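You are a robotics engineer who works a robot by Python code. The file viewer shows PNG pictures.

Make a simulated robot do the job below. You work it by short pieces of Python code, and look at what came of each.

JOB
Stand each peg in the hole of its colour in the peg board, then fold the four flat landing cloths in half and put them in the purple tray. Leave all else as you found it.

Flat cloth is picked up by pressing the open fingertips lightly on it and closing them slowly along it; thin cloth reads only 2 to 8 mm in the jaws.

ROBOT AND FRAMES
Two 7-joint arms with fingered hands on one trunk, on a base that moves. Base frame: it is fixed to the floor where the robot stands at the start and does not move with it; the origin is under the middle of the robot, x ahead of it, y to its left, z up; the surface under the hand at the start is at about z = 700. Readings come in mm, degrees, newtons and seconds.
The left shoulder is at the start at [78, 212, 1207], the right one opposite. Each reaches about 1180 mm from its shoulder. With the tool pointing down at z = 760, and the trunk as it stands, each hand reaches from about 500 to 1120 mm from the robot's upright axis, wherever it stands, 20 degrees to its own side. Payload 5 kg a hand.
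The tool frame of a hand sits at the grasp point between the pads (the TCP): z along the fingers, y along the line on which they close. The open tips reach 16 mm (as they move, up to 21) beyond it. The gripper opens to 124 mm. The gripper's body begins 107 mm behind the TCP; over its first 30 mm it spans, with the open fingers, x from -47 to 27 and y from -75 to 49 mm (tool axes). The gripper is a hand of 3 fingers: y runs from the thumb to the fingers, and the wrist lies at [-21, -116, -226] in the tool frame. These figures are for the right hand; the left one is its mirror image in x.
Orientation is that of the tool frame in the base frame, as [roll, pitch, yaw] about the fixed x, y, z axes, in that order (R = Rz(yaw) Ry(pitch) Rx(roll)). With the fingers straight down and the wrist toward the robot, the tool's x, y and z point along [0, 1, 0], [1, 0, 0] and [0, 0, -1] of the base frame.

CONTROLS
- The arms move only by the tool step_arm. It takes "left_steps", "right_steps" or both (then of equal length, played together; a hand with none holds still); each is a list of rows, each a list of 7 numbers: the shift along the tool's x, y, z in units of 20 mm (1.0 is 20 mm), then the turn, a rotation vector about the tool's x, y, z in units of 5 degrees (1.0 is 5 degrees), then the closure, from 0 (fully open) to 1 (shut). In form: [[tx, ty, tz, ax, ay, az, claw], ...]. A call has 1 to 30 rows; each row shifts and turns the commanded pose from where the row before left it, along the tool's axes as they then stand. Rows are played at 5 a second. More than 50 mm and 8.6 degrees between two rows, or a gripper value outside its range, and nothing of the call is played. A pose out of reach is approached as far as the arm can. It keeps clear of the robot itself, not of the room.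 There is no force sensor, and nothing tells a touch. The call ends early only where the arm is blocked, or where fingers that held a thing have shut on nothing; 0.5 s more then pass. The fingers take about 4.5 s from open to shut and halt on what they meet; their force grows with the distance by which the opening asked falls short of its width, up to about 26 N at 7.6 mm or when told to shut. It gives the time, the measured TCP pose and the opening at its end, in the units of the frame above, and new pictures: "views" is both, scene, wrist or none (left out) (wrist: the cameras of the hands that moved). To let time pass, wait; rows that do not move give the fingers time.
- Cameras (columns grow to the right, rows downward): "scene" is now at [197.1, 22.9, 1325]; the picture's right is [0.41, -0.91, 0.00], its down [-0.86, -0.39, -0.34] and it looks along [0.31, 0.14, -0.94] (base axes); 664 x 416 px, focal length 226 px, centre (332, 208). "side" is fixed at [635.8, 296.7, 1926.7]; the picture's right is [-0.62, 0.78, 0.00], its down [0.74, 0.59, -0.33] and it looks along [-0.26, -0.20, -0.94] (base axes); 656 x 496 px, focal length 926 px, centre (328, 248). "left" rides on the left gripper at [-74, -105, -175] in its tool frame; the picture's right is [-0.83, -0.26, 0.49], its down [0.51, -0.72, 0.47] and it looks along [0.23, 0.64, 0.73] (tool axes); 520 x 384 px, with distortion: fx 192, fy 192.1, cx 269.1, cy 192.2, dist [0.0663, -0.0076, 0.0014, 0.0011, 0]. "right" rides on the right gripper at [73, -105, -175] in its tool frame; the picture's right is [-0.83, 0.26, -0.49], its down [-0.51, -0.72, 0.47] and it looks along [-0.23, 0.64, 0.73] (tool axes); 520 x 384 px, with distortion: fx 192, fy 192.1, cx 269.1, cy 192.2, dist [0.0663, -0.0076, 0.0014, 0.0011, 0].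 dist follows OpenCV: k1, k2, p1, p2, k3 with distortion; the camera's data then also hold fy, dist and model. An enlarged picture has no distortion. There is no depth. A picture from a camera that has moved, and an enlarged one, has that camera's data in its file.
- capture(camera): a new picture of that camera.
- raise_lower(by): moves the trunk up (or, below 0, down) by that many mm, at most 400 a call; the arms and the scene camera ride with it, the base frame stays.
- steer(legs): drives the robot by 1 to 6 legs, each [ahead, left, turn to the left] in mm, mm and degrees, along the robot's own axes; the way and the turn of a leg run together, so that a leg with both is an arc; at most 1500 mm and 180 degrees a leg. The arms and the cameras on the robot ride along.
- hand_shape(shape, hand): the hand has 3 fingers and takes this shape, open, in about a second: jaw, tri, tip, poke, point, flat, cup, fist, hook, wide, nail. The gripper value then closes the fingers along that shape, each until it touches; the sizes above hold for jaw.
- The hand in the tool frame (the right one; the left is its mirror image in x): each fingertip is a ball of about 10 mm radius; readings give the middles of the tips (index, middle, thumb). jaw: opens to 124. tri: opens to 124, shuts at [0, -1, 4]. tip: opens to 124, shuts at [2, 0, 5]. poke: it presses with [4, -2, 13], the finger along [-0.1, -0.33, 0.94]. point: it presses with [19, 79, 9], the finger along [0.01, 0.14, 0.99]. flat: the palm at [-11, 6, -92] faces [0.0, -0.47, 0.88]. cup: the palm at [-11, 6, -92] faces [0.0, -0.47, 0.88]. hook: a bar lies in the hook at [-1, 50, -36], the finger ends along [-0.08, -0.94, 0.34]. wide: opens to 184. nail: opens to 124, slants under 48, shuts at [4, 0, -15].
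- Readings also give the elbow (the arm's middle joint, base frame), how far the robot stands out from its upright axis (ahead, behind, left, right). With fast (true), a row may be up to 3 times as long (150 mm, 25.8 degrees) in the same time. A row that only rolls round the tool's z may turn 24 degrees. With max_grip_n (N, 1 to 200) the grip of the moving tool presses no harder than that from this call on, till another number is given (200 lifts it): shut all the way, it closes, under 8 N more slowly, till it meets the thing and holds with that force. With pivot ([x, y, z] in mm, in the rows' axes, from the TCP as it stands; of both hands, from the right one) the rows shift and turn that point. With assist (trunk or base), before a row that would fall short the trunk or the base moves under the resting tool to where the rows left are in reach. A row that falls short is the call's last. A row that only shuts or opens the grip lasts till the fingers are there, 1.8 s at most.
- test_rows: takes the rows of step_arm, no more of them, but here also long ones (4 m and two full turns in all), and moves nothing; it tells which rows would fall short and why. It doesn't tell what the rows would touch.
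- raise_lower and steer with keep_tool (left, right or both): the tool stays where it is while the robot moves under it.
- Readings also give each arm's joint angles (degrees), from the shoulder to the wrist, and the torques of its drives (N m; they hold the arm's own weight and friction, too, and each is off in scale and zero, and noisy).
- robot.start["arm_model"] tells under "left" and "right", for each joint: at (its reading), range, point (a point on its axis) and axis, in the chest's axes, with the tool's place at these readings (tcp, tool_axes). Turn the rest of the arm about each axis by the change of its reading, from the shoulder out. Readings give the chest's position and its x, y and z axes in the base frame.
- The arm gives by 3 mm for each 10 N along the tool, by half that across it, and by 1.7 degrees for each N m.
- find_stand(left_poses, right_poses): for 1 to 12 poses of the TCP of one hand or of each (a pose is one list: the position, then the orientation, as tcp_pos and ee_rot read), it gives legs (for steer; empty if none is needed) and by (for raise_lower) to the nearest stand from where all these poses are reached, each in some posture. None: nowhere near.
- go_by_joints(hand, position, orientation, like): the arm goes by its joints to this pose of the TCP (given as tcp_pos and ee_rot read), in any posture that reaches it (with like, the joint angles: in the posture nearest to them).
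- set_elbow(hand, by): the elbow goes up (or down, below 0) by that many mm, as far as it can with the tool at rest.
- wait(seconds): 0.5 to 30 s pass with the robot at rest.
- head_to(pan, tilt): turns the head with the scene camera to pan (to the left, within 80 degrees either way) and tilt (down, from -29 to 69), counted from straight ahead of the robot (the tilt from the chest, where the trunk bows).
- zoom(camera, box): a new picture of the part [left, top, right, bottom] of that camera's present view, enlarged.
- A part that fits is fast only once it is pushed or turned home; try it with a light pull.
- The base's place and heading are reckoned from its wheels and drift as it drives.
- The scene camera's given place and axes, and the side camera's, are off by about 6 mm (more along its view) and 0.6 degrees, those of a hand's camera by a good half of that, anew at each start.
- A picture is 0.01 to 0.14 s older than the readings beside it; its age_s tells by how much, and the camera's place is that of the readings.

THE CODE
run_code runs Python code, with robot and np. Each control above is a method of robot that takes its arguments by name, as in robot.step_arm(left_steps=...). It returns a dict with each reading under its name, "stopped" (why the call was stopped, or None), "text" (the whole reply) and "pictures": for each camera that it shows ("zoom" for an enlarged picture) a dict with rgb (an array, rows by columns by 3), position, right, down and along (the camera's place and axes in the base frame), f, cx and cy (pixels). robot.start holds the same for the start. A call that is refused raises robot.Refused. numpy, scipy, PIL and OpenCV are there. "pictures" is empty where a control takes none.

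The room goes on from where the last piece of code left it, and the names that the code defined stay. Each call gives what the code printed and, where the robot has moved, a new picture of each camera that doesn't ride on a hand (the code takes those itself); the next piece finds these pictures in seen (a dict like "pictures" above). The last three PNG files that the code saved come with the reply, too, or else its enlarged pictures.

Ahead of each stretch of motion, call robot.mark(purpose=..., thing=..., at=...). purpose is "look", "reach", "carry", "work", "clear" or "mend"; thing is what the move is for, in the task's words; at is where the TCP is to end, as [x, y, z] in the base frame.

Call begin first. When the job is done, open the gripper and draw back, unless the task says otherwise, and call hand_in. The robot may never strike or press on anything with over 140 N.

Request:
begin()

```text
The code runs in /workdir/runs/start0.
time_s: 0.0
left_tcp_pos: [375.7, 472.1, 831.2]
left_ee_rot: [179.6, -0.2, 90.0]
left_grip_width: 123.6
left_shape: jaw
left_fingertips: [[-8.9, 71.2, 4.3], [15.8, 71.5, 4.4], [-0.1, -71.5, 2.3]]
left_joint angles: [-20.2, 40.1, 46.0, 142.4, 53.0, -67.8, 10.8]
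left_joint torques: [-4.46, 16.11, 11.34, 9.12, -0.04, 1.25, 0.1]
left_elbow: [-172.1, 540.0, 963.0]
right_tcp_pos: [596.6, -10.9, 834.6]
right_ee_rot: [179.7, 0.0, 90.3]
right_grip_width: 123.8
right_shape: jaw
right_fingertips: [[9.3, 71.0, 3.9], [-16.5, 71.9, 4.4], [0.1, -72.7, 2.1]]
right_joint angles: [82.3, 35.4, -71.9, 128.8, 25.6, -98.0, 77.4]
right_joint torques: [47.02, 5.61, 16.57, 7.92, -1.19, 0.38, -0.02]
right_elbow: [410.9, -460.7, 968.3]
trunk travel left (down, up): [-402.0, 161.0]
robot x, y, heading: [3.2, 0.6, 0.1]
stands out: [700.0, 270.0, 630.0, 550.0]
chest position: [60.7, -0.0, 1216.9]
chest axes: [[0.8699, 0.0, -0.4933], [0.0, 1.0, 0.0], [0.4933, 0.0, 0.8699]]
head pan, tilt: [24.2, 70.2]
at 0 s; pictures: scene, side
```

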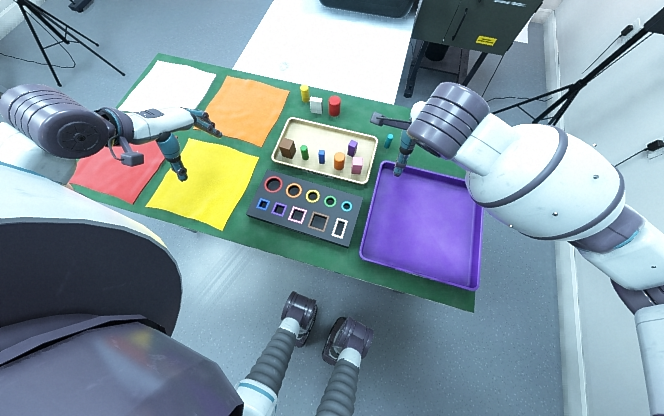

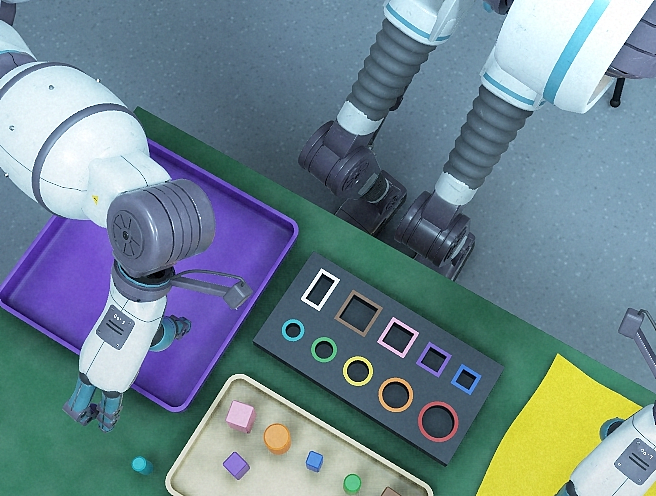

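```python
import numpy as np, cv2, json
from PIL import Image
print(robot.start.keys())
for k,v in robot.start.items():
    if k not in('pictures','text'): print(k,v)
for k,v in robot.start['pictures'].items():
    print(k,{a:b for a,b in v.items() if a!='rgb'})
def save(p,name):
    Image.fromarray(p['rgb'].astype(np.uint8)).save(name)
r=robot.zoom(camera='scene',box=[235,70,405,260]); z1=r['pictures']['zoom']; print({a:b for a,b in z1.items() if a!='rgb'}, z1['rgb'].shape); save(z1,'z1.png')
r=robot.zoom(camera='side',box=[230,230,530,480]); z2=r['pictures']['zoom']; print({a:b for a,b in z2.items() if a!='rgb'}, z2['rgb'].shape); save(z2,'z2.png')
r=robot.zoom(camera='scene',box=[50,40,310,250]); z3=r['pictures']['zoom']; save(z3,'z3.png')
```

```text
dict_keys(['stopped', 'text', 'time_s', 'left_tcp_pos', 'left_ee_rot', 'left_grip_width', 'left_shape', 'left_fingertips', 'left_joint angles', 'left_joint torques', 'left_elbow', 'right_tcp_pos', 'right_ee_rot', 'right_grip_width', 'right_shape', 'right_fingertips', 'right_joint angles', 'right_joint torques', 'right_elbow', 'trunk travel left (down, up)', 'robot x, y, heading', 'stands out', 'chest position', 'chest axes', 'head pan, tilt', 'pictures', 'arm_model'])
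stopped None
time_s 0.0
left_tcp_pos [375.7, 472.1, 831.2]
left_ee_rot [179.6, -0.2, 90.0]
left_grip_width 123.6
left_shape jaw
left_fingertips [[-8.9, 71.2, 4.3], [15.8, 71.5, 4.4], [-0.1, -71.5, 2.3]]
left_joint angles [-20.2, 40.1, 46.0, 142.4, 53.0, -67.8, 10.8]
left_joint torques [-4.46, 16.11, 11.34, 9.12, -0.04, 1.25, 0.1]
left_elbow [-172.1, 540.0, 963.0]
right_tcp_pos [596.6, -10.9, 834.6]
right_ee_rot [179.7, 0.0, 90.3]
right_grip_width 123.8
right_shape jaw
right_fingertips [[9.3, 71.0, 3.9], [-16.5, 71.9, 4.4], [0.1, -72.7, 2.1]]
right_joint angles [82.3, 35.4, -71.9, 128.8, 25.6, -98.0, 77.4]
right_joint torques [47.02, 5.61, 16.57, 7.92, -1.19, 0.38, -0.02]
right_elbow [410.9, -460.7, 968.3]
trunk travel left (down, up) [-402.0, 161.0]
robot x, y, heading [3.2, 0.6, 0.1]
stands out [700.0, 270.0, 630.0, 550.0]
chest position [60.7, -0.0, 1216.9]
chest axes [[0.8699, 0.0, -0.4933], [0.0, 1.0, 0.0], [0.4933, 0.0, 0.8699]]
head pan, tilt [24.2, 70.2]
arm_model {'left': {'at': [-20.2, 40.15, 46.01, 142.37, 53.0, -67.78, 10.83], 'range': [[-66.0, 170.0], [-23.0, 147.0], [-147.0, 147.0], [2.0, 144.0], [-164.0, 164.0], [-115.0, 115.0], [-172.0, 172.0]], 'point': [[20.0, 127.9, 0.0], [20.0, 211.7, 0.0], [-17.9, 304.3, -103.0], [-77.1, 539.9, -336.2], [39.8, 545.0, -249.2], [251.4, 492.5, -42.7], [302.0, 492.7, -64.3]], 'axis': [[0.0, -1.0, 0.0], [0.9385, 0.0, -0.3453], [0.2639, -0.6448, 0.7174], [0.5207, -0.5308, -0.6687], [-0.7047, 0.1749, -0.6876], [-0.0716, -0.9817, -0.1763], [-0.9199, -0.0033, 0.3921]], 'slides': [False, False, False, False, False, False, False], 'tcp': [464.3, 472.1, -180.5], 'tool_axes': [[-0.0021, 1.0, 0.0036], [0.8668, 0.0, 0.4987], [0.4987, 0.0042, -0.8667]]}, 'right': {'at': [82.32, 35.41, -71.88, 128.79, 25.57, -97.99, 77.42], 'range': [[-66.0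, 170.0], [-23.0, 147.0], [-147.0, 147.0], [2.0, 144.0], [-164.0, 164.0], [-115.0, 115.0], [-172.0, 172.0]], 'point': [[20.0, -128.0, 0.0], [20.0, -211.7, 0.0], [135.9, -294.9, -15.6], [427.5, -461.1, -43.7], [456.5, -323.3, -6.0], [442.0, -33.0, 69.4], [492.6, -32.8, 47.8]], 'axis': [[0.0, -1.0, 0.0], [-0.1337, 0.0, -0.991], [0.8077, -0.5795, -0.109], [-0.0516, -0.2535, 0.966], [-0.0481, 0.9668, 0.2511], [0.3841, -0.2142, 0.8981], [0.9198, 0.0039, -0.3924]], 'slides': [False, False, False, False, False, False, False], 'tcp': [654.7, -10.9, -68.4], 'tool_axes': [[-0.0051, 1.0, -0.0019], [0.8669, 0.0053, 0.4984], [0.4984, 0.0009, -0.8669]]}}
scene {'position': array([ 197.1,   22.9, 1325. ]), 'right': array([ 0.4101, -0.9121,  0.    ]), 'down': array([-0.858 , -0.3857, -0.3392]), 'along': array([ 0.3094,  0.1391, -0.9407]), 'f': 226.5, 'cx': 332.0, 'cy': 208.0, 'age_s': 0.109}
right {'position': array([ 489.4,   62.7, 1007.8]), 'right': array([ 0.2611, -0.8298,  0.4933]), 'down': array([-0.7165, -0.509 , -0.4771]), 'along': array([ 0.6469, -0.2288, -0.7274]), 'f': 192.0, 'cx': 269.1, 'cy': 192.2, 'fy': 192.1, 'dist': array([ 0.0663, -0.0076,  0.0014,  0.0011,  0.    ]), 'model': 'radial', 'age_s': 0.101}
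left {'position': array([ 268.4,  398. , 1004.6]), 'right': array([-0.2592, -0.8276, -0.4979]), 'down': array([-0.7173,  0.5102, -0.4746]), 'along': array([ 0.6468,  0.2341, -0.7259]), 'f': 192.0, 'cx': 269.1, 'cy': 192.2, 'fy': 192.1, 'dist': array([ 0.0663, -0.0076,  0.0014,  0.0011,  0.    ]), 'model': 'radial', 'age_s': 0.116}
side {'position': array([ 635.8,  296.7, 1926.7]), 'right': array([-0.6214,  0.7835,  0.    ]), 'down': array([ 0.7404,  0.5873, -0.327 ]), 'along': array([-0.2562, -0.2032, -0.945 ]), 'f': 925.5, 'cx': 328.0, 'cy': 248.0, 'age_s': 0.123}
{'position': array([ 197.1,   22.9, 1325. ]), 'right': array([ 0.4101, -0.9121,  0.    ]), 'down': array([-0.858 , -0.3857, -0.3392]), 'along': array([ 0.3094,  0.1391, -0.9407]), 'f': 496.0, 'cx': 358.3, 'cy': 302.1, 'age_s': 0.109} (416, 664, 3)
{'position': array([ 635.8,  296.7, 1926.7]), 'right': array([-0.6214,  0.7835,  0.    ]), 'down': array([ 0.7404,  0.5873, -0.327 ]), 'along': array([-0.2562, -0.2032, -0.945 ]), 'f': 1836.3, 'cx': 224.8, 'cy': 35.7, 'age_s': 0.123} (496, 656, 3)
at 0 s; pictures: z1.png, z2.png, z3.png
```

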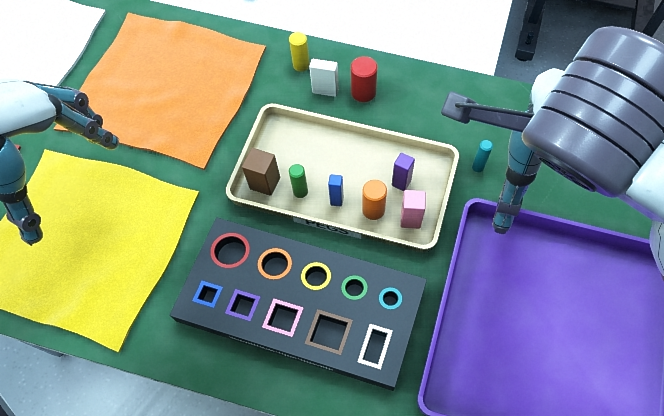

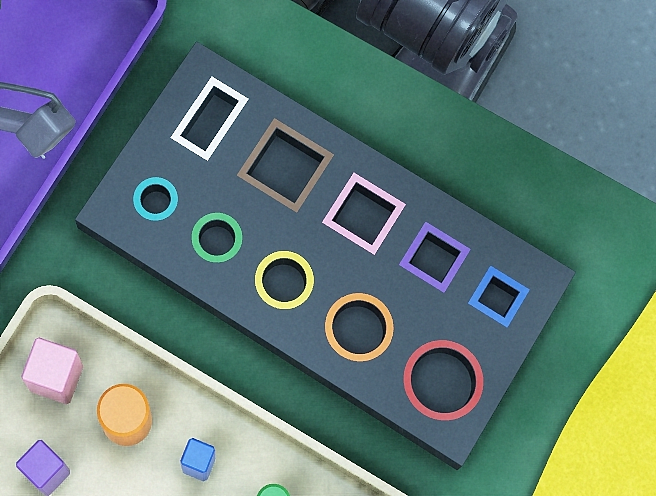

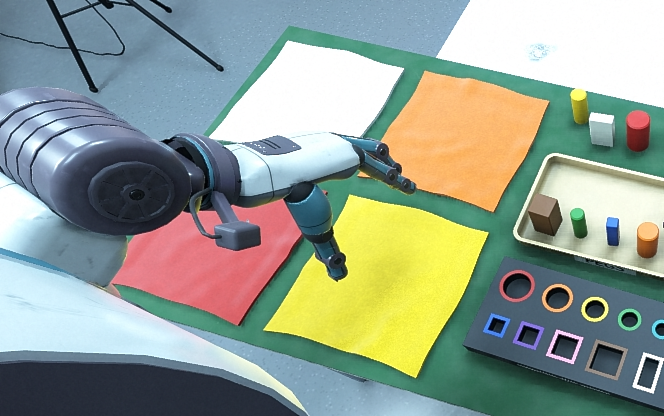

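```python
def show(p,name,s=1):
    im=p['rgb'].astype(np.uint8)
    if s!=1: im=cv2.resize(im,None,fx=s,fy=s,interpolation=cv2.INTER_CUBIC)
    Image.fromarray(im).save(name)
def zoom(cam,box):
    return robot.zoom(camera=cam,box=list(box))['pictures']['zoom']
def cap(cam):
    return robot.capture(camera=cam)['pictures'][cam]
cr=cap('right'); cl=cap('left')
show(cr,'cr.png',2); show(cl,'cl.png',2)
a=zoom('scene',[270,108,390,190]); show(a,'a.png',2)
```

```text
at 0 s; pictures: cr.png, cl.png, a.png
```

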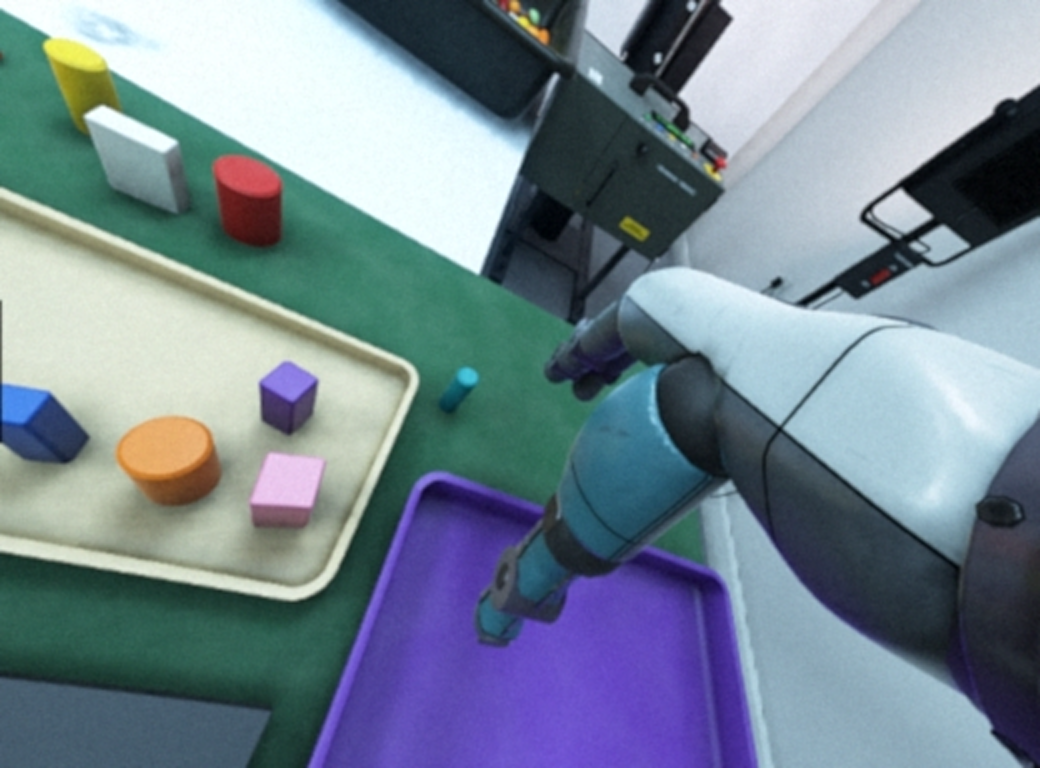

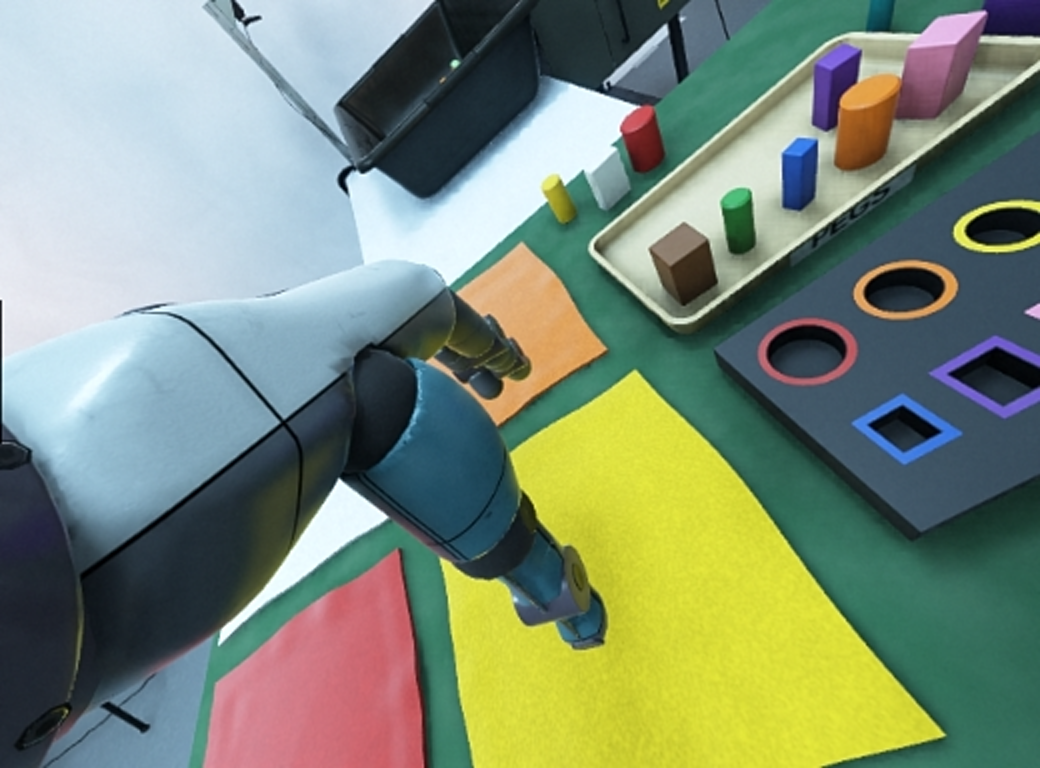

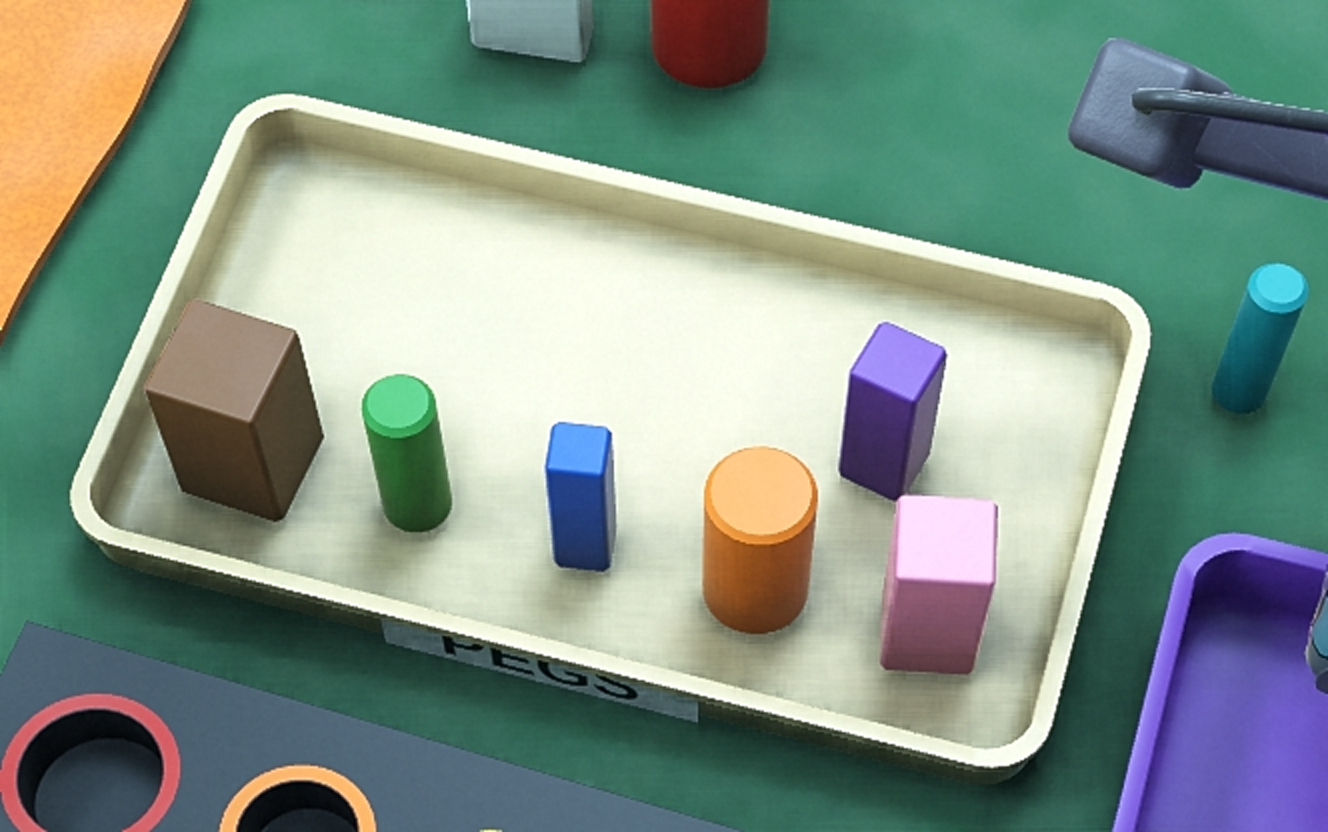

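```python
P={}
P['sc_tray']=a
P['sc_board']=zoom('scene',[243,168,365,250]); show(P['sc_board'],'b.png',2)
P['sc_far']=zoom('scene',[285,70,396,140]); show(P['sc_far'],'c.png',2)
P['sd_board']=zoom('side',[245,245,510,470]); show(P['sd_board'],'d.png',2)
```

```text
at 0 s; pictures: b.png, c.png, d.png
```

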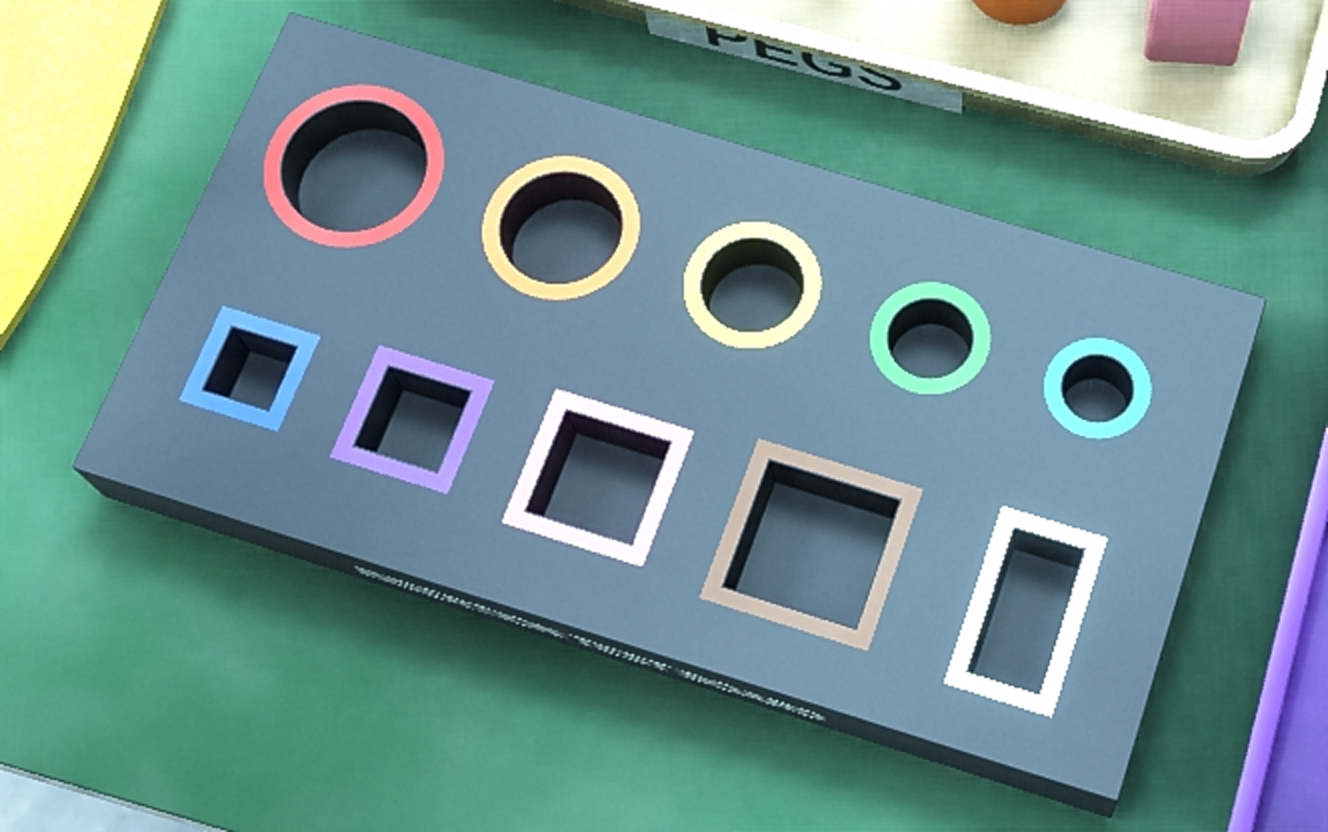

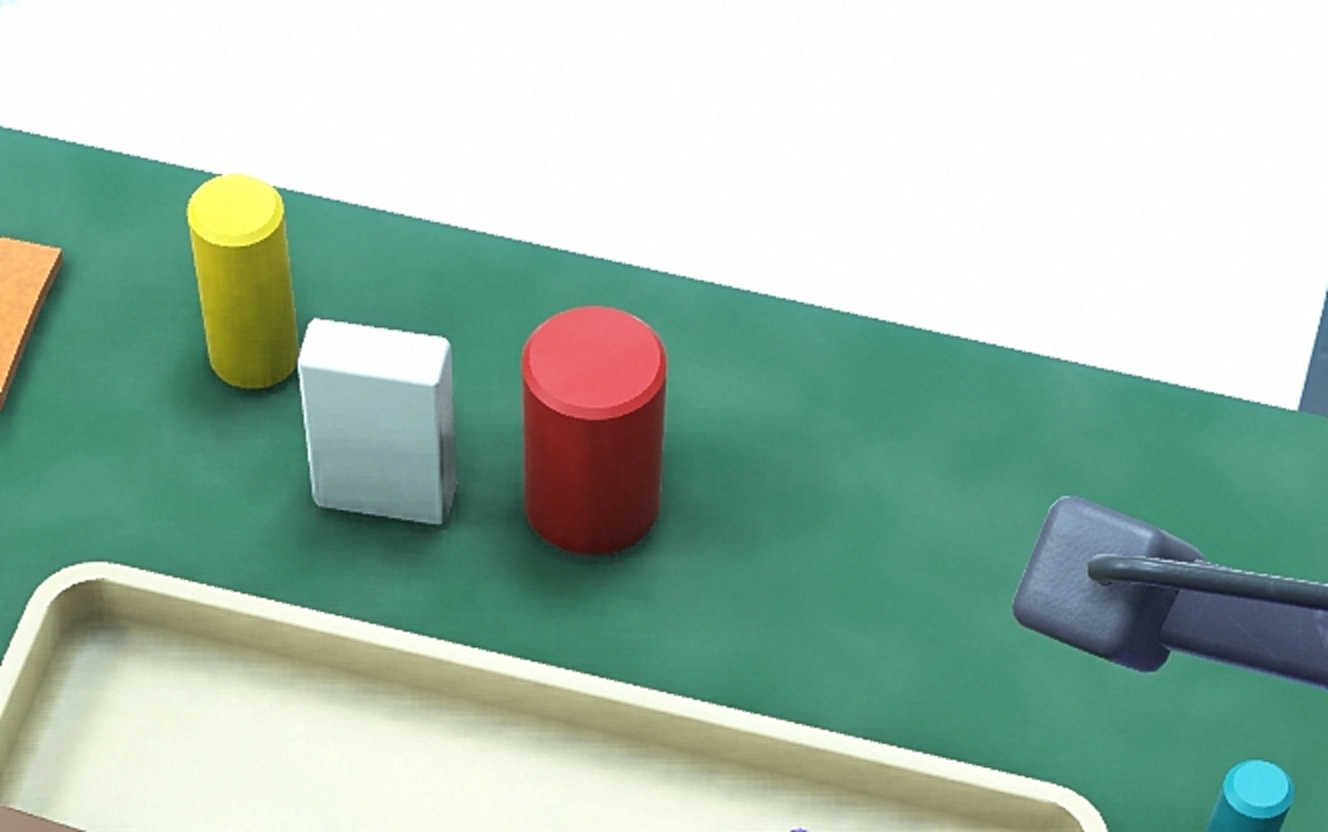

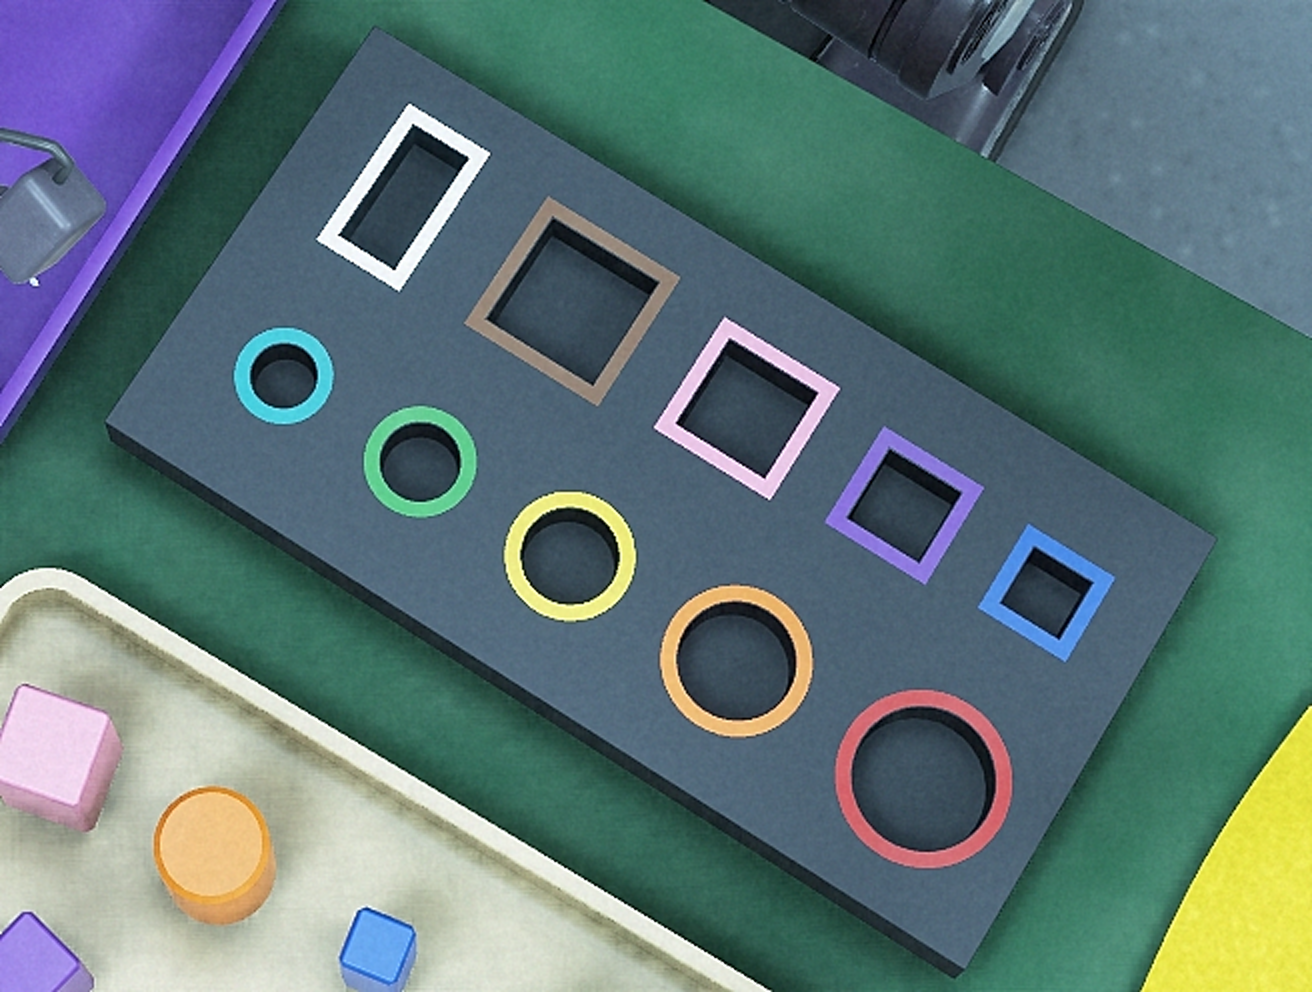

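```python
P['sd_pegs']=zoom('side',[115,365,425,496]); show(P['sd_pegs'],'b.png',2)
P['l_pegs']=zoom('left',[255,0,520,200]); show(P['l_pegs'],'c.png',2)
P['r_pegs']=zoom('right',[0,10,270,280]); show(P['r_pegs'],'d.png',2)
for k,p in P.items(): print(k,p['rgb'].shape,{a:b for a,b in p.items() if a!='rgb'})
```

```text
sc_tray (416, 664, 3) {'position': array([ 197.1,   22.9, 1325. ]), 'right': array([ 0.4101, -0.9121,  0.    ]), 'down': array([-0.858 , -0.3857, -0.3392]), 'along': array([ 0.3094,  0.1391, -0.9407]), 'f': 1149.2, 'cx': 342.1, 'cy': 507.3, 'age_s': 0.109}
sc_board (416, 664, 3) {'position': array([ 197.1,   22.9, 1325. ]), 'right': array([ 0.4101, -0.9121,  0.    ]), 'down': array([-0.858 , -0.3857, -0.3392]), 'along': array([ 0.3094,  0.1391, -0.9407]), 'f': 1149.2, 'cx': 474.0, 'cy': 202.9, 'age_s': 0.109}
sc_far (416, 664, 3) {'position': array([ 197.1,   22.9, 1325. ]), 'right': array([ 0.4101, -0.9121,  0.    ]), 'down': array([-0.858 , -0.3857, -0.3392]), 'along': array([ 0.3094,  0.1391, -0.9407]), 'f': 1346.2, 'cx': 281.5, 'cy': 820.1, 'age_s': 0.109}
sd_board (496, 656, 3) {'position': array([ 635.8,  296.7, 1926.7]), 'right': array([-0.6214,  0.7835,  0.    ]), 'down': array([ 0.7404,  0.5873, -0.327 ]), 'along': array([-0.2562, -0.2032, -0.945 ]), 'f': 2040.3, 'cx': 218.9, 'cy': 6.6, 'age_s': 0.123}
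sd_pegs (496, 656, 3) {'position': array([ 635.8,  296.7, 1926.7]), 'right': array([-0.6214,  0.7835,  0.    ]), 'down': array([ 0.7404,  0.5873, -0.327 ]), 'along': array([-0.2562, -0.2032, -0.945 ]), 'f': 1958.6, 'cx': 450.7, 'cy': -28.8, 'age_s': 0.123}
l_pegs (385, 520, 3) {'position': array([ 268.4,  398. , 1004.6]), 'right': array([-0.2592, -0.8276, -0.4979]), 'down': array([-0.7173,  0.5102, -0.4746]), 'along': array([ 0.6468,  0.2341, -0.7259]), 'f': 387.7, 'cx': 40.5, 'cy': 369.4, 'age_s': 0.116}
r_pegs (385, 520, 3) {'position': array([ 489.4,   62.7, 1007.8]), 'right': array([ 0.2611, -0.8298,  0.4933]), 'down': array([-0.7165, -0.509 , -0.4771]), 'along': array([ 0.6469, -0.2288, -0.7274]), 'f': 283.8, 'cx': 366.0, 'cy': 257.3, 'age_s': 0.101}
at 0 s; pictures: b.png, c.png, d.png
```

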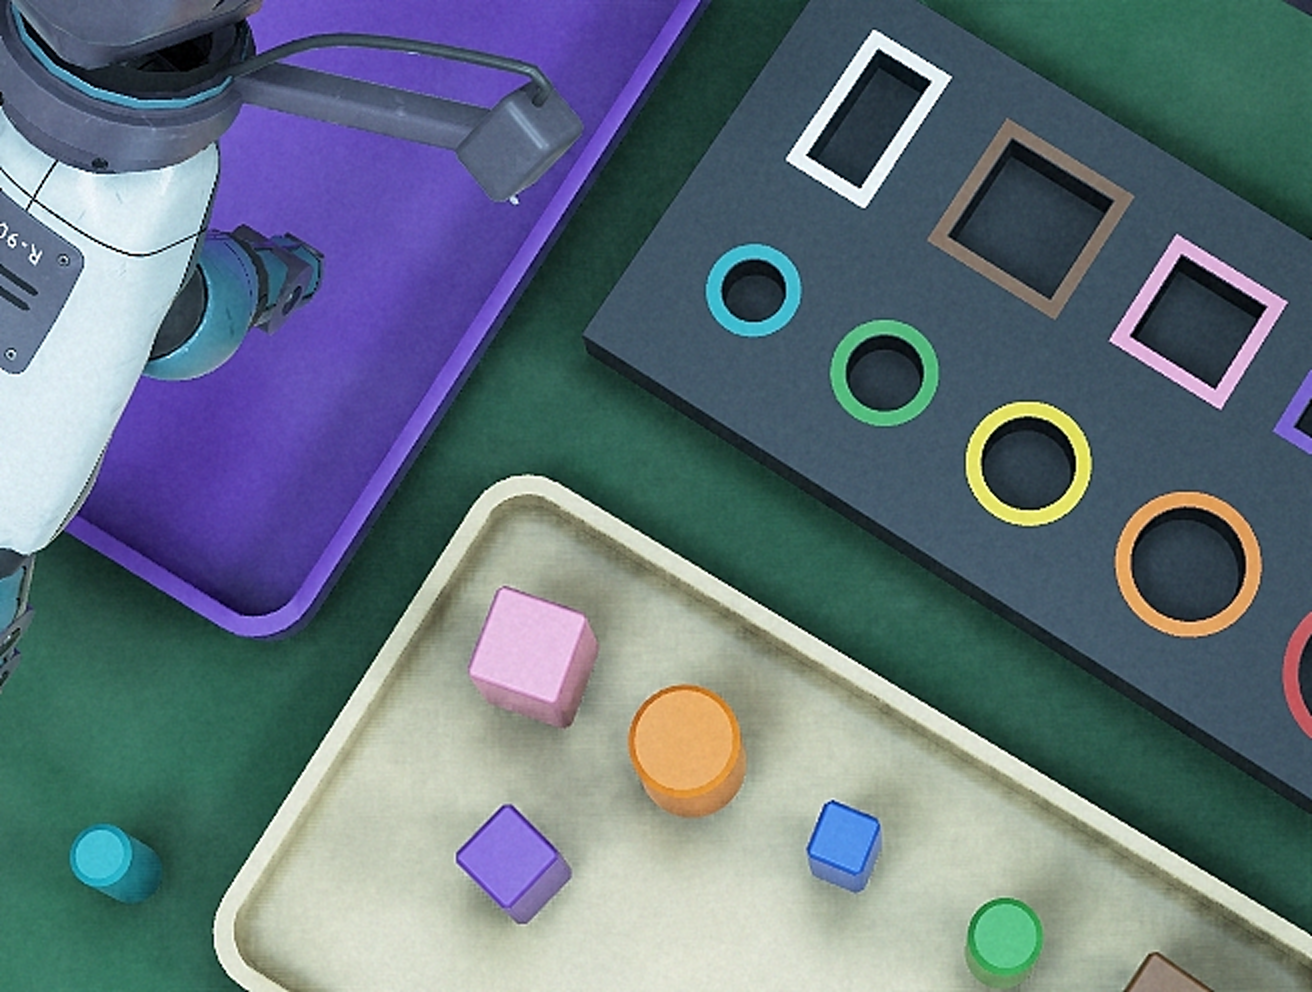

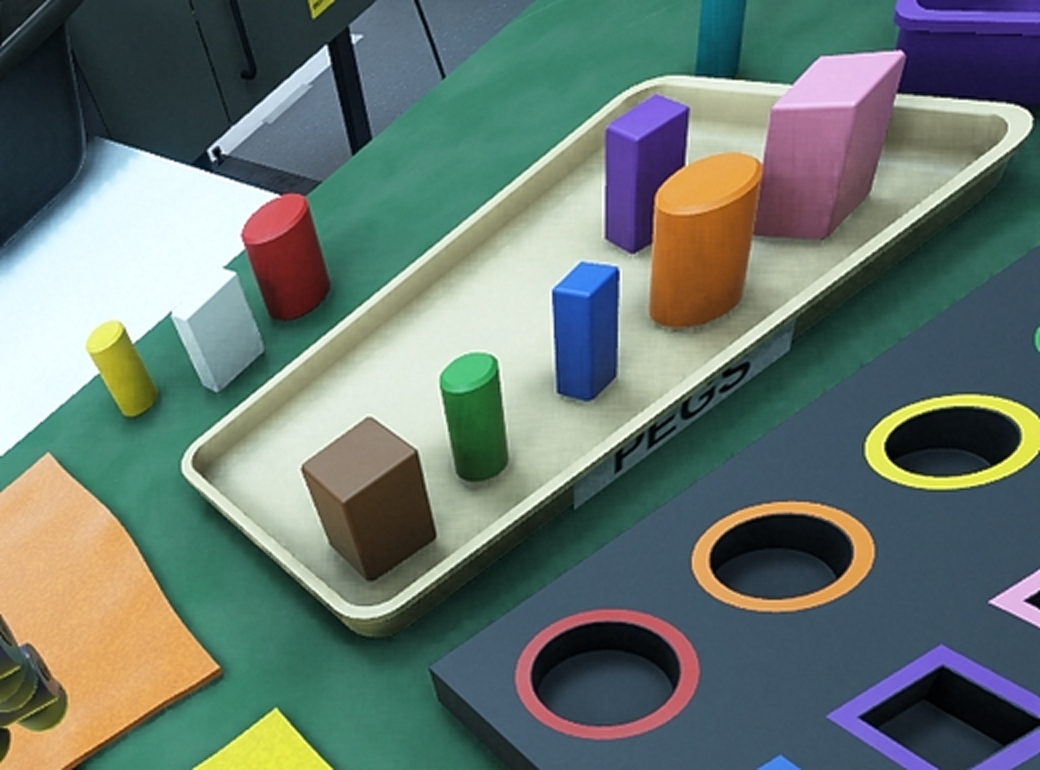

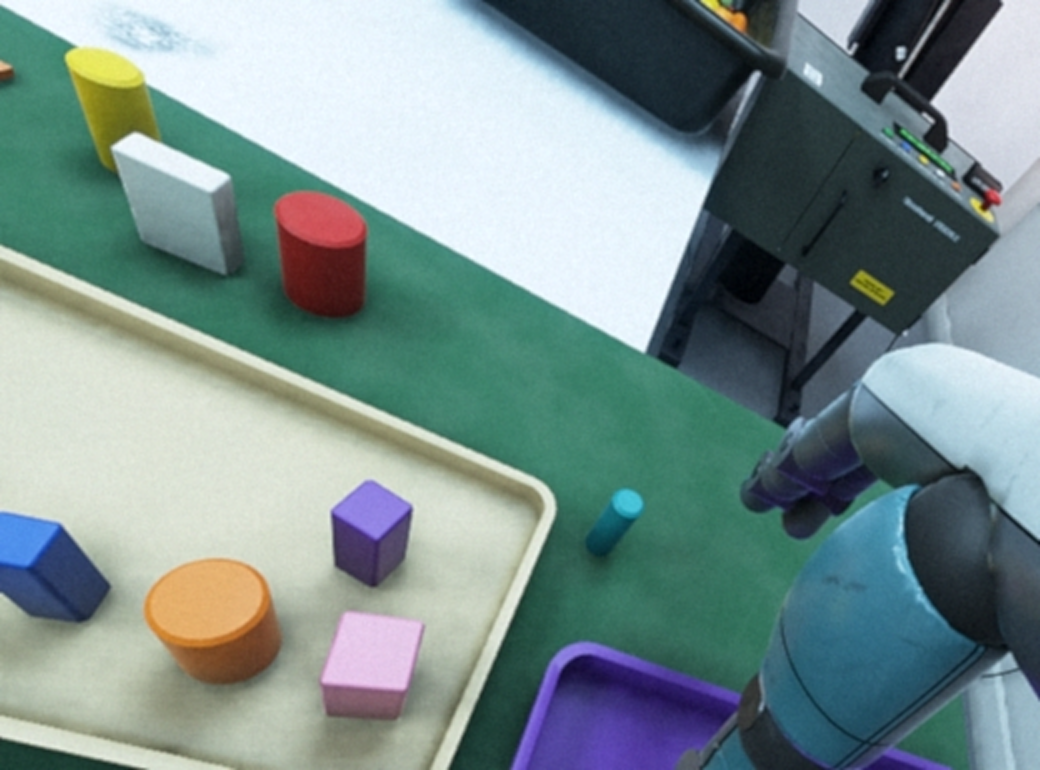

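```python
from scipy.spatial.transform import Rotation as Rot
from scipy.optimize import least_squares
np.set_printoptions(precision=1,suppress=True,linewidth=150)
def camR(p): 
    R=np.stack([p['right'],p['down'],p['along']],1); u,s,vt=np.linalg.svd(R); return u@vt
def proj(p,X,d=None):
    R=camR(p); c=np.array(p['position'],float)
    if d is not None:
        c=c+R@d[:3]; R=R@Rot.from_rotvec(np.radians(d[3:6])).as_matrix()
    q=(np.atleast_2d(X)-c)@R
    x=q[:,0]/q[:,2]; y=q[:,1]/q[:,2]
    if 'dist' in p and p.get('dist') is not None:
        k1,k2,p1,p2,k3=p['dist']; r2=x*x+y*y; g=1+k1*r2+k2*r2*r2
        x,y=x*g+2*p1*x*y+p2*(r2+2*x*x), y*g+p1*(r2+2*y*y)+2*p2*x*y
    return np.stack([p['f']*x+p['cx'],p.get('fy',p['f'])*y+p['cy']],1)
def ray(p,uv,d=None):
    R=camR(p); c=np.array(p['position'],float)
    if d is not None:
        c=c+R@d[:3]; R=R@Rot.from_rotvec(np.radians(d[3:6])).as_matrix()
    uv=np.atleast_2d(np.array(uv,float))
    if 'dist' in p and p.get('dist') is not None:
        K=np.array([[p['f'],0,p['cx']],[0,p['fy'],p['cy']],[0,0,1]])
        xy=cv2.undistortPoints(uv[:,None,:],K,np.array(p['dist']))[:,0]
    else: xy=(uv-[p['cx'],p['cy']])/p['f']
    return c,np.c_[xy,np.ones(len(xy))]@R.T
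def onz(p,uv,z,d=None):
    c,v=ray(p,uv,d); return c+v*((z-c[2])/v[:,2])[:,None]
m=lambda *a: np.mean(a,0)
obs={
'sc_board':dict(FL=(291,12),FR=(1266,299),NR=(1116,801),NL=(74,466),hred=(354,166),horange=(561,227.5),hyellow=(752.5,285),hgreen=(930,337.5),hteal=(1098,388),
  b1=(223,306),b2=(320,335),b3=(277,431),b4=(179,401),p1=(379,346),p2=(494,381),p3=(448,493),p4=(330,456),k1=(557,389),k2=(694,430),k3=(642,567),k4=(502,523),n1=(758,439),n2=(922,490),n3=(867,651),n4=(700,597),w1=(1002,506),w2=(1108,538),w3=(1052,717),w4=(944,682)),
'sd_board':dict(NR=(376,26),NL=(1217,537),FL=(960,967),FR=(106,424),hteal=(284,375.5),hgreen=(420,461.5),hyellow=(570,556),horange=(736.5,661),hred=(924,778.5),
  w3=(411,103),w4=(490,152),w1=(398,291),w2=(317,239),n3=(549,197),n4=(680,277),n1=(598,406),n2=(465,323),k3=(726,317),k4=(840,387),k1=(770,499),k2=(654,427),p3=(885,427),p4=(984,487),p1=(926,584),p2=(825,521),b3=(1029,525),b4=(1115,577),b1=(1066,661),b2=(978,607)),
'sc_tray':dict(brown=m((195,299),(297,330),(251,421),(146,388)),green=(399,403),blue=m((553,423),(611,426),(607,474),(547,471)),orange=(761,492),purple=m((884,322),(946,349),(912,398),(849,371)),pink=m((900,496),(997,499),(994,583),(895,579)),teal=(1277,287)),
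'sd_pegs':dict(pink=m((502,587),(587,616),(555,704),(469,673)),orange=(684,738),purple=m((508,804),(558,854),(508,905),(457,856)),blue=m((830,800),(879,818),(858,867),(808,848)),green=(1005,934),teal=(100,854)),
'l_pegs':dict(brown=m((371,418),(417,450),(344,500),(302,466)),green=(469,372),blue=(586,275),orange=(708,183),purple=(648,116),pink=(837,79),red=(274,217),yellow=(105,336),white=(204,295),FL=(430,668),hred=(607,672),horange=(783,555),p1=(827,717),p2=(941,645)),
'r_pegs':dict(yellow=(105,66),white=(172,162),red=(321,218),purple=(371,504),pink=(373,649),orange=(209,600),teal=(627,503)),
'sc_far':dict(yellow=(236,207),white=(376,351),red=(594,358),teal=(1258,785))}
P['cl']=cl;P['cr']=cr
obs['cl']=dict(NL=(921,531),b1=(852,425),b2=(902,395),b3=(962,433),b4=(905,464))
obs['cr']=dict(FR=(271,711))
camof=lambda k: {'sc':0,'sd':1,'l_':2,'r_':3,'cl':2,'cr':3}[k[:2]]
names=sorted({n for o in obs.values() for n in o})
boardn=[n for n in names if n in obs['sc_board']]
X0=[]
for n in names:
    k=[k for k in obs if n in obs[k]][0]; X0.append(onz(P[k],np.array(obs[k][n])/2,730 if n in boardn else 760)[0])
def res(v):
    D=v[:24].reshape(4,6); X=v[24:].reshape(-1,3); r=[]
    for k,o in obs.items():
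        ii=[names.index(n) for n in o]
        r+=list(((proj(P[k],X[ii],D[camof(k)])-np.array(list(o.values()))/2)/0.6).ravel())
    r+=list((D/np.array([[4,4,6,.4,.4,.4]]*2+[[3,3,3,.3,.3,.3]]*2)).ravel())
    zb=X[[names.index(n) for n in boardn],2]; r+=list((zb-zb.mean())/0.2)
    return np.array(r)
s=least_squares(res,np.r_[np.zeros(24),np.ravel(X0)],loss='soft_l1')
D=s.x[:24].reshape(4,6); XX=dict(zip(names,s.x[24:].reshape(-1,3)))
print(np.round(D,2).tolist()); print(np.sqrt(np.mean(s.fun**2)))
for n in names: print(n,XX[n])
```

```text
[[0.41, -5.99, -0.13, 0.58, 0.3, 0.11], [2.87, 0.86, -0.41, 0.1, -0.02, -0.41], [4.34, 2.26, -0.23, -0.34, 0.23, 0.27], [1.59, -0.93, -0.27, 0.05, 0.2, 0.13]]
0.6045925369441053
FL [440.3 340.1 730.6]
FR [472.4  44.2 730.6]
NL [292.3 324.2 730.6]
NR [323.9  28.2 730.6]
b1 [350.1 311.  730.6]
b2 [353.6 281.6 730.6]
b3 [324.1 278.6 730.6]
b4 [320.7 307.6 730.6]
blue [542.5 206.8 762.3]
brown [527.5 315.3 761.6]
green [535.3 261.3 761.1]
hgreen [422.8 125.5 730.6]
horange [410.7 235.2 730.7]
hred [403.7 298.6 730.6]
hteal [428.   76.9 730.6]
hyellow [417.  178.  730.6]
k1 [366.3 213.8 730.6]
k2 [370.8 173.6 730.7]
k3 [330.1 169.4 730.6]
k4 [325.7 209.5 730.6]
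n1 [376.  156.5 730.6]
n2 [380.9 109.2 730.6]
n3 [333.8 104.2 730.6]
n4 [328.9 151.1 730.6]
orange [550.7 152.9 760.6]
p1 [357.6 265.2 730.6]
p2 [361.4 230.8 730.6]
p3 [327.2 227.2 730.6]
p4 [323.4 261.5 730.6]
pink [558.3  99.1 761.1]
purple [608.5 134.4 761.8]
red [742.  253.1 758.9]
teal [682.9  41.1 757.5]
w1 [385.7  87.3 730.6]
w2 [388.8  57.6 730.6]
w3 [337.2  52.3 730.6]
w4 [334.2  81.7 730.6]
white [720.7 309.4 757.9]
yellow [751.7 367.2 758.3]
at 0 s; pictures: none, as the robot has not moved
```

```python
def Z(k,pts,z,s=2): return onz(P[k],np.array(pts,float)/s,z,D[camof(k)])
def quad(q):
    e=np.roll(q,-1,0)-q; return 'c',q.mean(0),'len',np.linalg.norm(e,axis=1),'ang',np.degrees(np.arctan2(e[:,1],e[:,0]))
print('holes inner')
for n,q in dict(blue=[(233,326),(296,345),(269,411),(203,391)],purple=[(389,366),(471,391),(437,473),(353,447)],pink=[(567,409),(672,440),(632,547),(525,513)],brown=[(769,459),(899,500),(857,631),(722,587)],white=[(1015,528),(1085,549),(1041,696),(966,672)]).items(): print(n,*quad(Z('sc_board',q,730.6)))
for n,q in dict(red=[(852,778),(996,778)],orange=[(677,661),(797,661)],yellow=[(521,556),(620,556)],green=[(381,461),(460,461)],teal=[(250,375),(318,375)]).items(): 
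    a_=Z('sd_board',q,730.6); print(n,np.linalg.norm(a_[0]-a_[1]))
print('pegs')
for n,k,q in [('pink','sd_pegs',[(501,585),(589,615),(556,706),(467,674)]),('purple','sd_pegs',[(508,802),(560,854),(508,907),(455,856)]),('blue','sd_pegs',[(829,799),(881,817),(859,869),(806,849)]),('brown','sc_tray',[(194,298),(298,329),(252,423),(144,389)]),('white','sc_far',[(313,318),(452,336),(440,387),(298,368)])]: print(n,*quad(Z(k,q,XX[n][2]-1)))
for n,k,q in [('orange','sd_pegs',[(628,740),(741,740)]),('green','sd_pegs',[(967,935),(1043,935)]),('teal','sd_pegs',[(70,856),(132,856)]),('red','sc_far',[(522,362),(666,362)]),('yellow','sc_far',[(187,210),(285,210)])]:
    a_=Z(k,q,XX[n][2]-1); print(n,np.linalg.norm(a_[0]-a_[1]))
def height(k,top,ztop,bot):
    T=Z(k,[top],ztop)[0]; c,v=ray(P[k],np.array(bot)/2,D[camof(k)]); v=v[0]
    t=(T[:2]-c[:2])@v[:2]/(v[:2]@v[:2]); return c+t*v, T
print(height('sc_board',(1116,801),730.6,(1112,817)),height('sc_board',(74,466),730.6,(104,498)),height('sd_board',(960,967),730.6,(959,979)))
print('brown',height('sc_tray',(252,423),760.5,(278,521)));print('white',height('sc_far',(440,387),757,(444,525)))
print('hole floor',height('sc_board',(769,459),730.6,(777,484)),height('sc_board',(233,326),730.6,(251,351)))
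P['sc_cl']=z3; P['sc0']=robot.start['pictures']['scene']
for n,q in dict(yellow=[(349,195),(488,232),(416,376),(264,330)],orange=[(425,70),(549,100),(494,211),(357,174)],white=[(288,40),(404,68),(358,150),(205,140)],red=[(165,190),(327,192),(240,324),(111,283)]).items(): print(n,Z('sc_cl',q,703,1).tolist())
print('ptray',Z('sc0',[(383,160),(485,182),(479,291),(359,257)],745,1))
print('table',Z('sc0',[(160,54),(474,311),(68,187)],702,1))
```

```text
holes inner
blue c [337.1 294.5 730.6] len [19.1 20.4 19.8 20.4] ang [ -83.4 -171.7   96.7    6.4]
purple c [342.3 246.1 730.6] len [24.5 25.2 24.8 25.2] ang [ -83.6 -173.5   96.4    5.8]
pink c [348.3 191.5 730.6] len [30.8 32.2 31.1 31.7] ang [ -83.1 -173.2   96.     6.2]
brown c [354.7 130.2 730.6] len [37.7 38.4 38.4 38.2] ang [ -84.2 -172.6   95.6    6.3]
white c [361.3  69.6 730.6] len [19.8 42.4 20.9 42.2] ang [ -83.4 -173.1   95.9    5.5]
red 41.9799769736747
orange 35.30738258160483
yellow 29.3728186917835
green 23.618097405869747
teal 20.471154433392794
pegs
pink c [558.4  99.1 760.1] len [27.9 28.3 28.2 27.9] ang [ 110.2   20.2  -70.6 -160.4]
purple c [608.5 134.3 760.8] len [21.6 21.  21.5 21.5] ang [ 85.2  -5.4 -93.5 174.9]
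blue c [542.4 206.8 761.3] len [16.1 16.2 16.5 15.8] ang [ 110.1   15.6  -71.4 -166. ]
brown c [528.2 315.9 760.6] len [33.4 34.8 34.3 34.4] ang [ -85.2 -175.2   94.2    3.2]
white c [721.2 309.5 756.9] len [39.  18.4 39.6 18.2] ang [ -75.3 -165.4  104.5   12.9]
orange 33.283751034159714
green 22.0273993361596
teal 18.1247451689686
red 39.461843977345026
yellow 27.543365716524274
(array([323.7,  27.6, 708.8]), array([323.7,  28.1, 730.6])) (array([291.6, 324.3, 704.5]), array([292.4, 324. , 730.6])) (array([441.2, 341.4, 715.6]), array([440.7, 339.1, 730.6]))
brown (array([511.7, 298.2, 709.1]), array([512.2, 297.6, 760.5]))
white (array([716.8, 288.8, 705.9]), array([717.1, 288.1, 757. ]))
hole floor (array([372.3, 150.6, 708.4]), array([371.9, 151.3, 730.6])) (array([346. , 305.4, 712. ]), array([346.2, 305.3, 730.6]))
yellow [[446.18624589215585, 649.8402121628664, 703.0], [478.65899068811825, 401.7212905035288, 703.0], [228.65379007048702, 373.35979581693135, 703.0], [196.30386414811997, 617.9564041678527, 703.0]]
orange [[739.5561409218955, 692.1915575247839, 703.0], [769.3810782065976, 443.49534293196353, 703.0], [517.658314721978, 413.2457949936332, 703.0], [487.23637554430854, 663.6305989832204, 703.0]]
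white [[697.4749335317296, 979.3235500093996, 703.0], [727.5934710161661, 731.2442101756195, 703.0], [530.408828243203, 692.989898106791, 703.0], [438.6758735277813, 950.6525923522735, 703.0]]
red [[328.64212929032453, 936.0706792327013, 703.0], [436.12104852500306, 687.0071431679514, 703.0], [189.38144735849752, 656.8344170960656, 703.0], [162.157477365938, 883.8200468013644, 703.0]]
ptray [[ 602.7   34.   745. ]
 [ 653.6 -258.4  745. ]
 [ 350.7 -301.3  745. ]
 [ 308.    -6.   745. ]]
table [[ 729.3  995.3  702. ]
 [ 308.8 -323.2  702. ]
 [ 151.1  875.6  702. ]]
at 0 s; pictures: none, as the robot has not moved
```

```python
def RD(a,tilt=0):
    # fingers down, closing axis (thumb->fingers) at heading a ; tilt>0 leans the fingers' direction toward +y of the tool
    return (Rot.from_euler('xyz',[180,0,90+a],degrees=True)*Rot.from_rotvec([-np.radians(tilt),0,0])).as_matrix()
def eul(R): return Rot.from_matrix(R).as_euler('xyz',degrees=True)
def Rm(e): return Rot.from_euler('xyz',e,degrees=True).as_matrix()
last=robot.start
def meas(h,r=None):
    r=r or last
    return np.array(r[h+'_tcp_pos'],float),Rm(r[h+'_ee_rot'])
def torows(p,R,poses):
    rows=[]
    for (q,Q,c) in poses:
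        t=R.T@(np.array(q)-p)/20; a=np.degrees(Rot.from_matrix(R.T@Q).as_rotvec())/5
        rows.append([*map(float,t),*map(float,a),float(c)]); p=np.array(q,float);R=Q
    return rows
H=dict(red=XX['hred'],orange=XX['horange'],yellow=XX['hyellow'],green=XX['hgreen'],teal=XX['hteal'],
 blue=m(*[XX['b%d'%i] for i in (1,2,3,4)]),purple=m(*[XX['p%d'%i] for i in (1,2,3,4)]),pink=m(*[XX['k%d'%i] for i in (1,2,3,4)]),brown=m(*[XX['n%d'%i] for i in (1,2,3,4)]),white=m(*[XX['w%d'%i] for i in (1,2,3,4)]))
def pose(p,a,t=0): return [*map(float,p),*map(float,eul(RD(a,t)))]
for h in('left','right'):
    r=robot.find_stand(**{h+'_poses':[pose([*H[n][:2],z],6) for n in ('blue','white','red','teal') for z in (752,830)]+[pose([*XX[n][:2],752],6) for n in ('yellow','teal','brown')]})
    print(h,r['text'])
for h in('left','right'):
  for n in ('blue','white','red','teal','pink'):
    p,R=meas(h)
    r=robot.test_rows(**{h+'_steps':torows(p,R,[([*H[n][:2],830],RD(6),0),([*H[n][:2],752],RD(6),0)])})
    print(h,n,r['text'])
```

```text
left legs: [[0.0, 0.0, 15.0]]
by: 100.0
right legs: [[75.0, 0.0, 0.0]]
by: 100.0
left blue left hand would fall short: row 1, 2 (row 1: joint 4 at its end (1 is at the shoulder); short by 169.0 mm and 6.0 degrees; the last pose is in reach with the trunk moved by 100.0 mm; with assist the robot looks for a place from which the rows are in reach)
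left fingertips at the last pose, as now bent (base frame): [[409.0, 293.0, 748.0], [406.0, 318.0, 747.0], [265.0, 287.0, 750.0]]
left white left hand would fall short: row 1, 2 (row 1: joint 4 at its end (1 is at the shoulder); short by 388.0 mm and 6.0 degrees; the last pose is in reach with the trunk moved by 50.0 mm; with assist the robot looks for a place from which the rows are in reach)
left fingertips at the last pose, as now bent (base frame): [[433.0, 68.0, 748.0], [430.0, 93.0, 747.0], [290.0, 62.0, 750.0]]
left red left hand would fall short: row 1, 2 (row 1: joint 4 at its end (1 is at the shoulder); short by 159.0 mm and 6.0 degrees; the last pose is in reach with the trunk moved by 50.0 mm; with assist the robot looks for a place from which the rows are in reach)
left fingertips at the last pose, as now bent (base frame): [[475.0, 297.0, 748.0], [472.0, 322.0, 747.0], [332.0, 291.0, 750.0]]
left teal left hand would fall short: row 1, 2 (row 1: joint 4 at its end (1 is at the shoulder); short by 382.0 mm and 6.0 degrees; the last pose is in reach with the trunk moved by 50.0 mm; with assist the robot looks for a place from which the rows are in reach)
left fingertips at the last pose, as now bent (base frame): [[499.0, 75.0, 747.0], [497.0, 100.0, 746.0], [356.0, 69.0, 750.0]]
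left pink left hand would fall short: row 1, 2 (row 1: joint 4 at its end (1 is at the shoulder); short by 268.0 mm and 6.0 degrees; the last pose is in reach with the trunk moved by 100.0 mm; with assist the robot looks for a place from which the rows are in reach)
left fingertips at the last pose, as now bent (base frame): [[420.0, 190.0, 748.0], [417.0, 215.0, 747.0], [276.0, 184.0, 750.0]]
right blue every row is in reach
right fingertips at the last pose, as now bent (base frame): [[407.0, 311.0, 748.0], [410.0, 286.0, 747.0], [265.0, 287.0, 750.0]]
right white right hand would fall short: row 1 (row 1: joint 4, 6 at its end (1 is at the shoulder); short by 51.0 mm and 1.0 degrees; another posture of the arm reaches the last pose; with assist the robot looks for a place from which the rows are in reach)
right fingertips at the last pose, as now bent (base frame): [[431.0, 86.0, 748.0], [435.0, 61.0, 747.0], [290.0, 62.0, 750.0]]
right red every row is in reach
right fingertips at the last pose, as now bent (base frame): [[473.0, 315.0, 748.0], [477.0, 290.0, 747.0], [332.0, 291.0, 750.0]]
right teal every row is in reach
right fingertips at the last pose, as now bent (base frame): [[498.0, 93.0, 748.0], [501.0, 69.0, 747.0], [356.0, 69.0, 750.0]]
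right pink every row is in reach
right fingertips at the last pose, as now bent (base frame): [[418.0, 208.0, 748.0], [422.0, 183.0, 747.0], [277.0, 184.0, 750.0]]
at 0 s; pictures: scene, side
```

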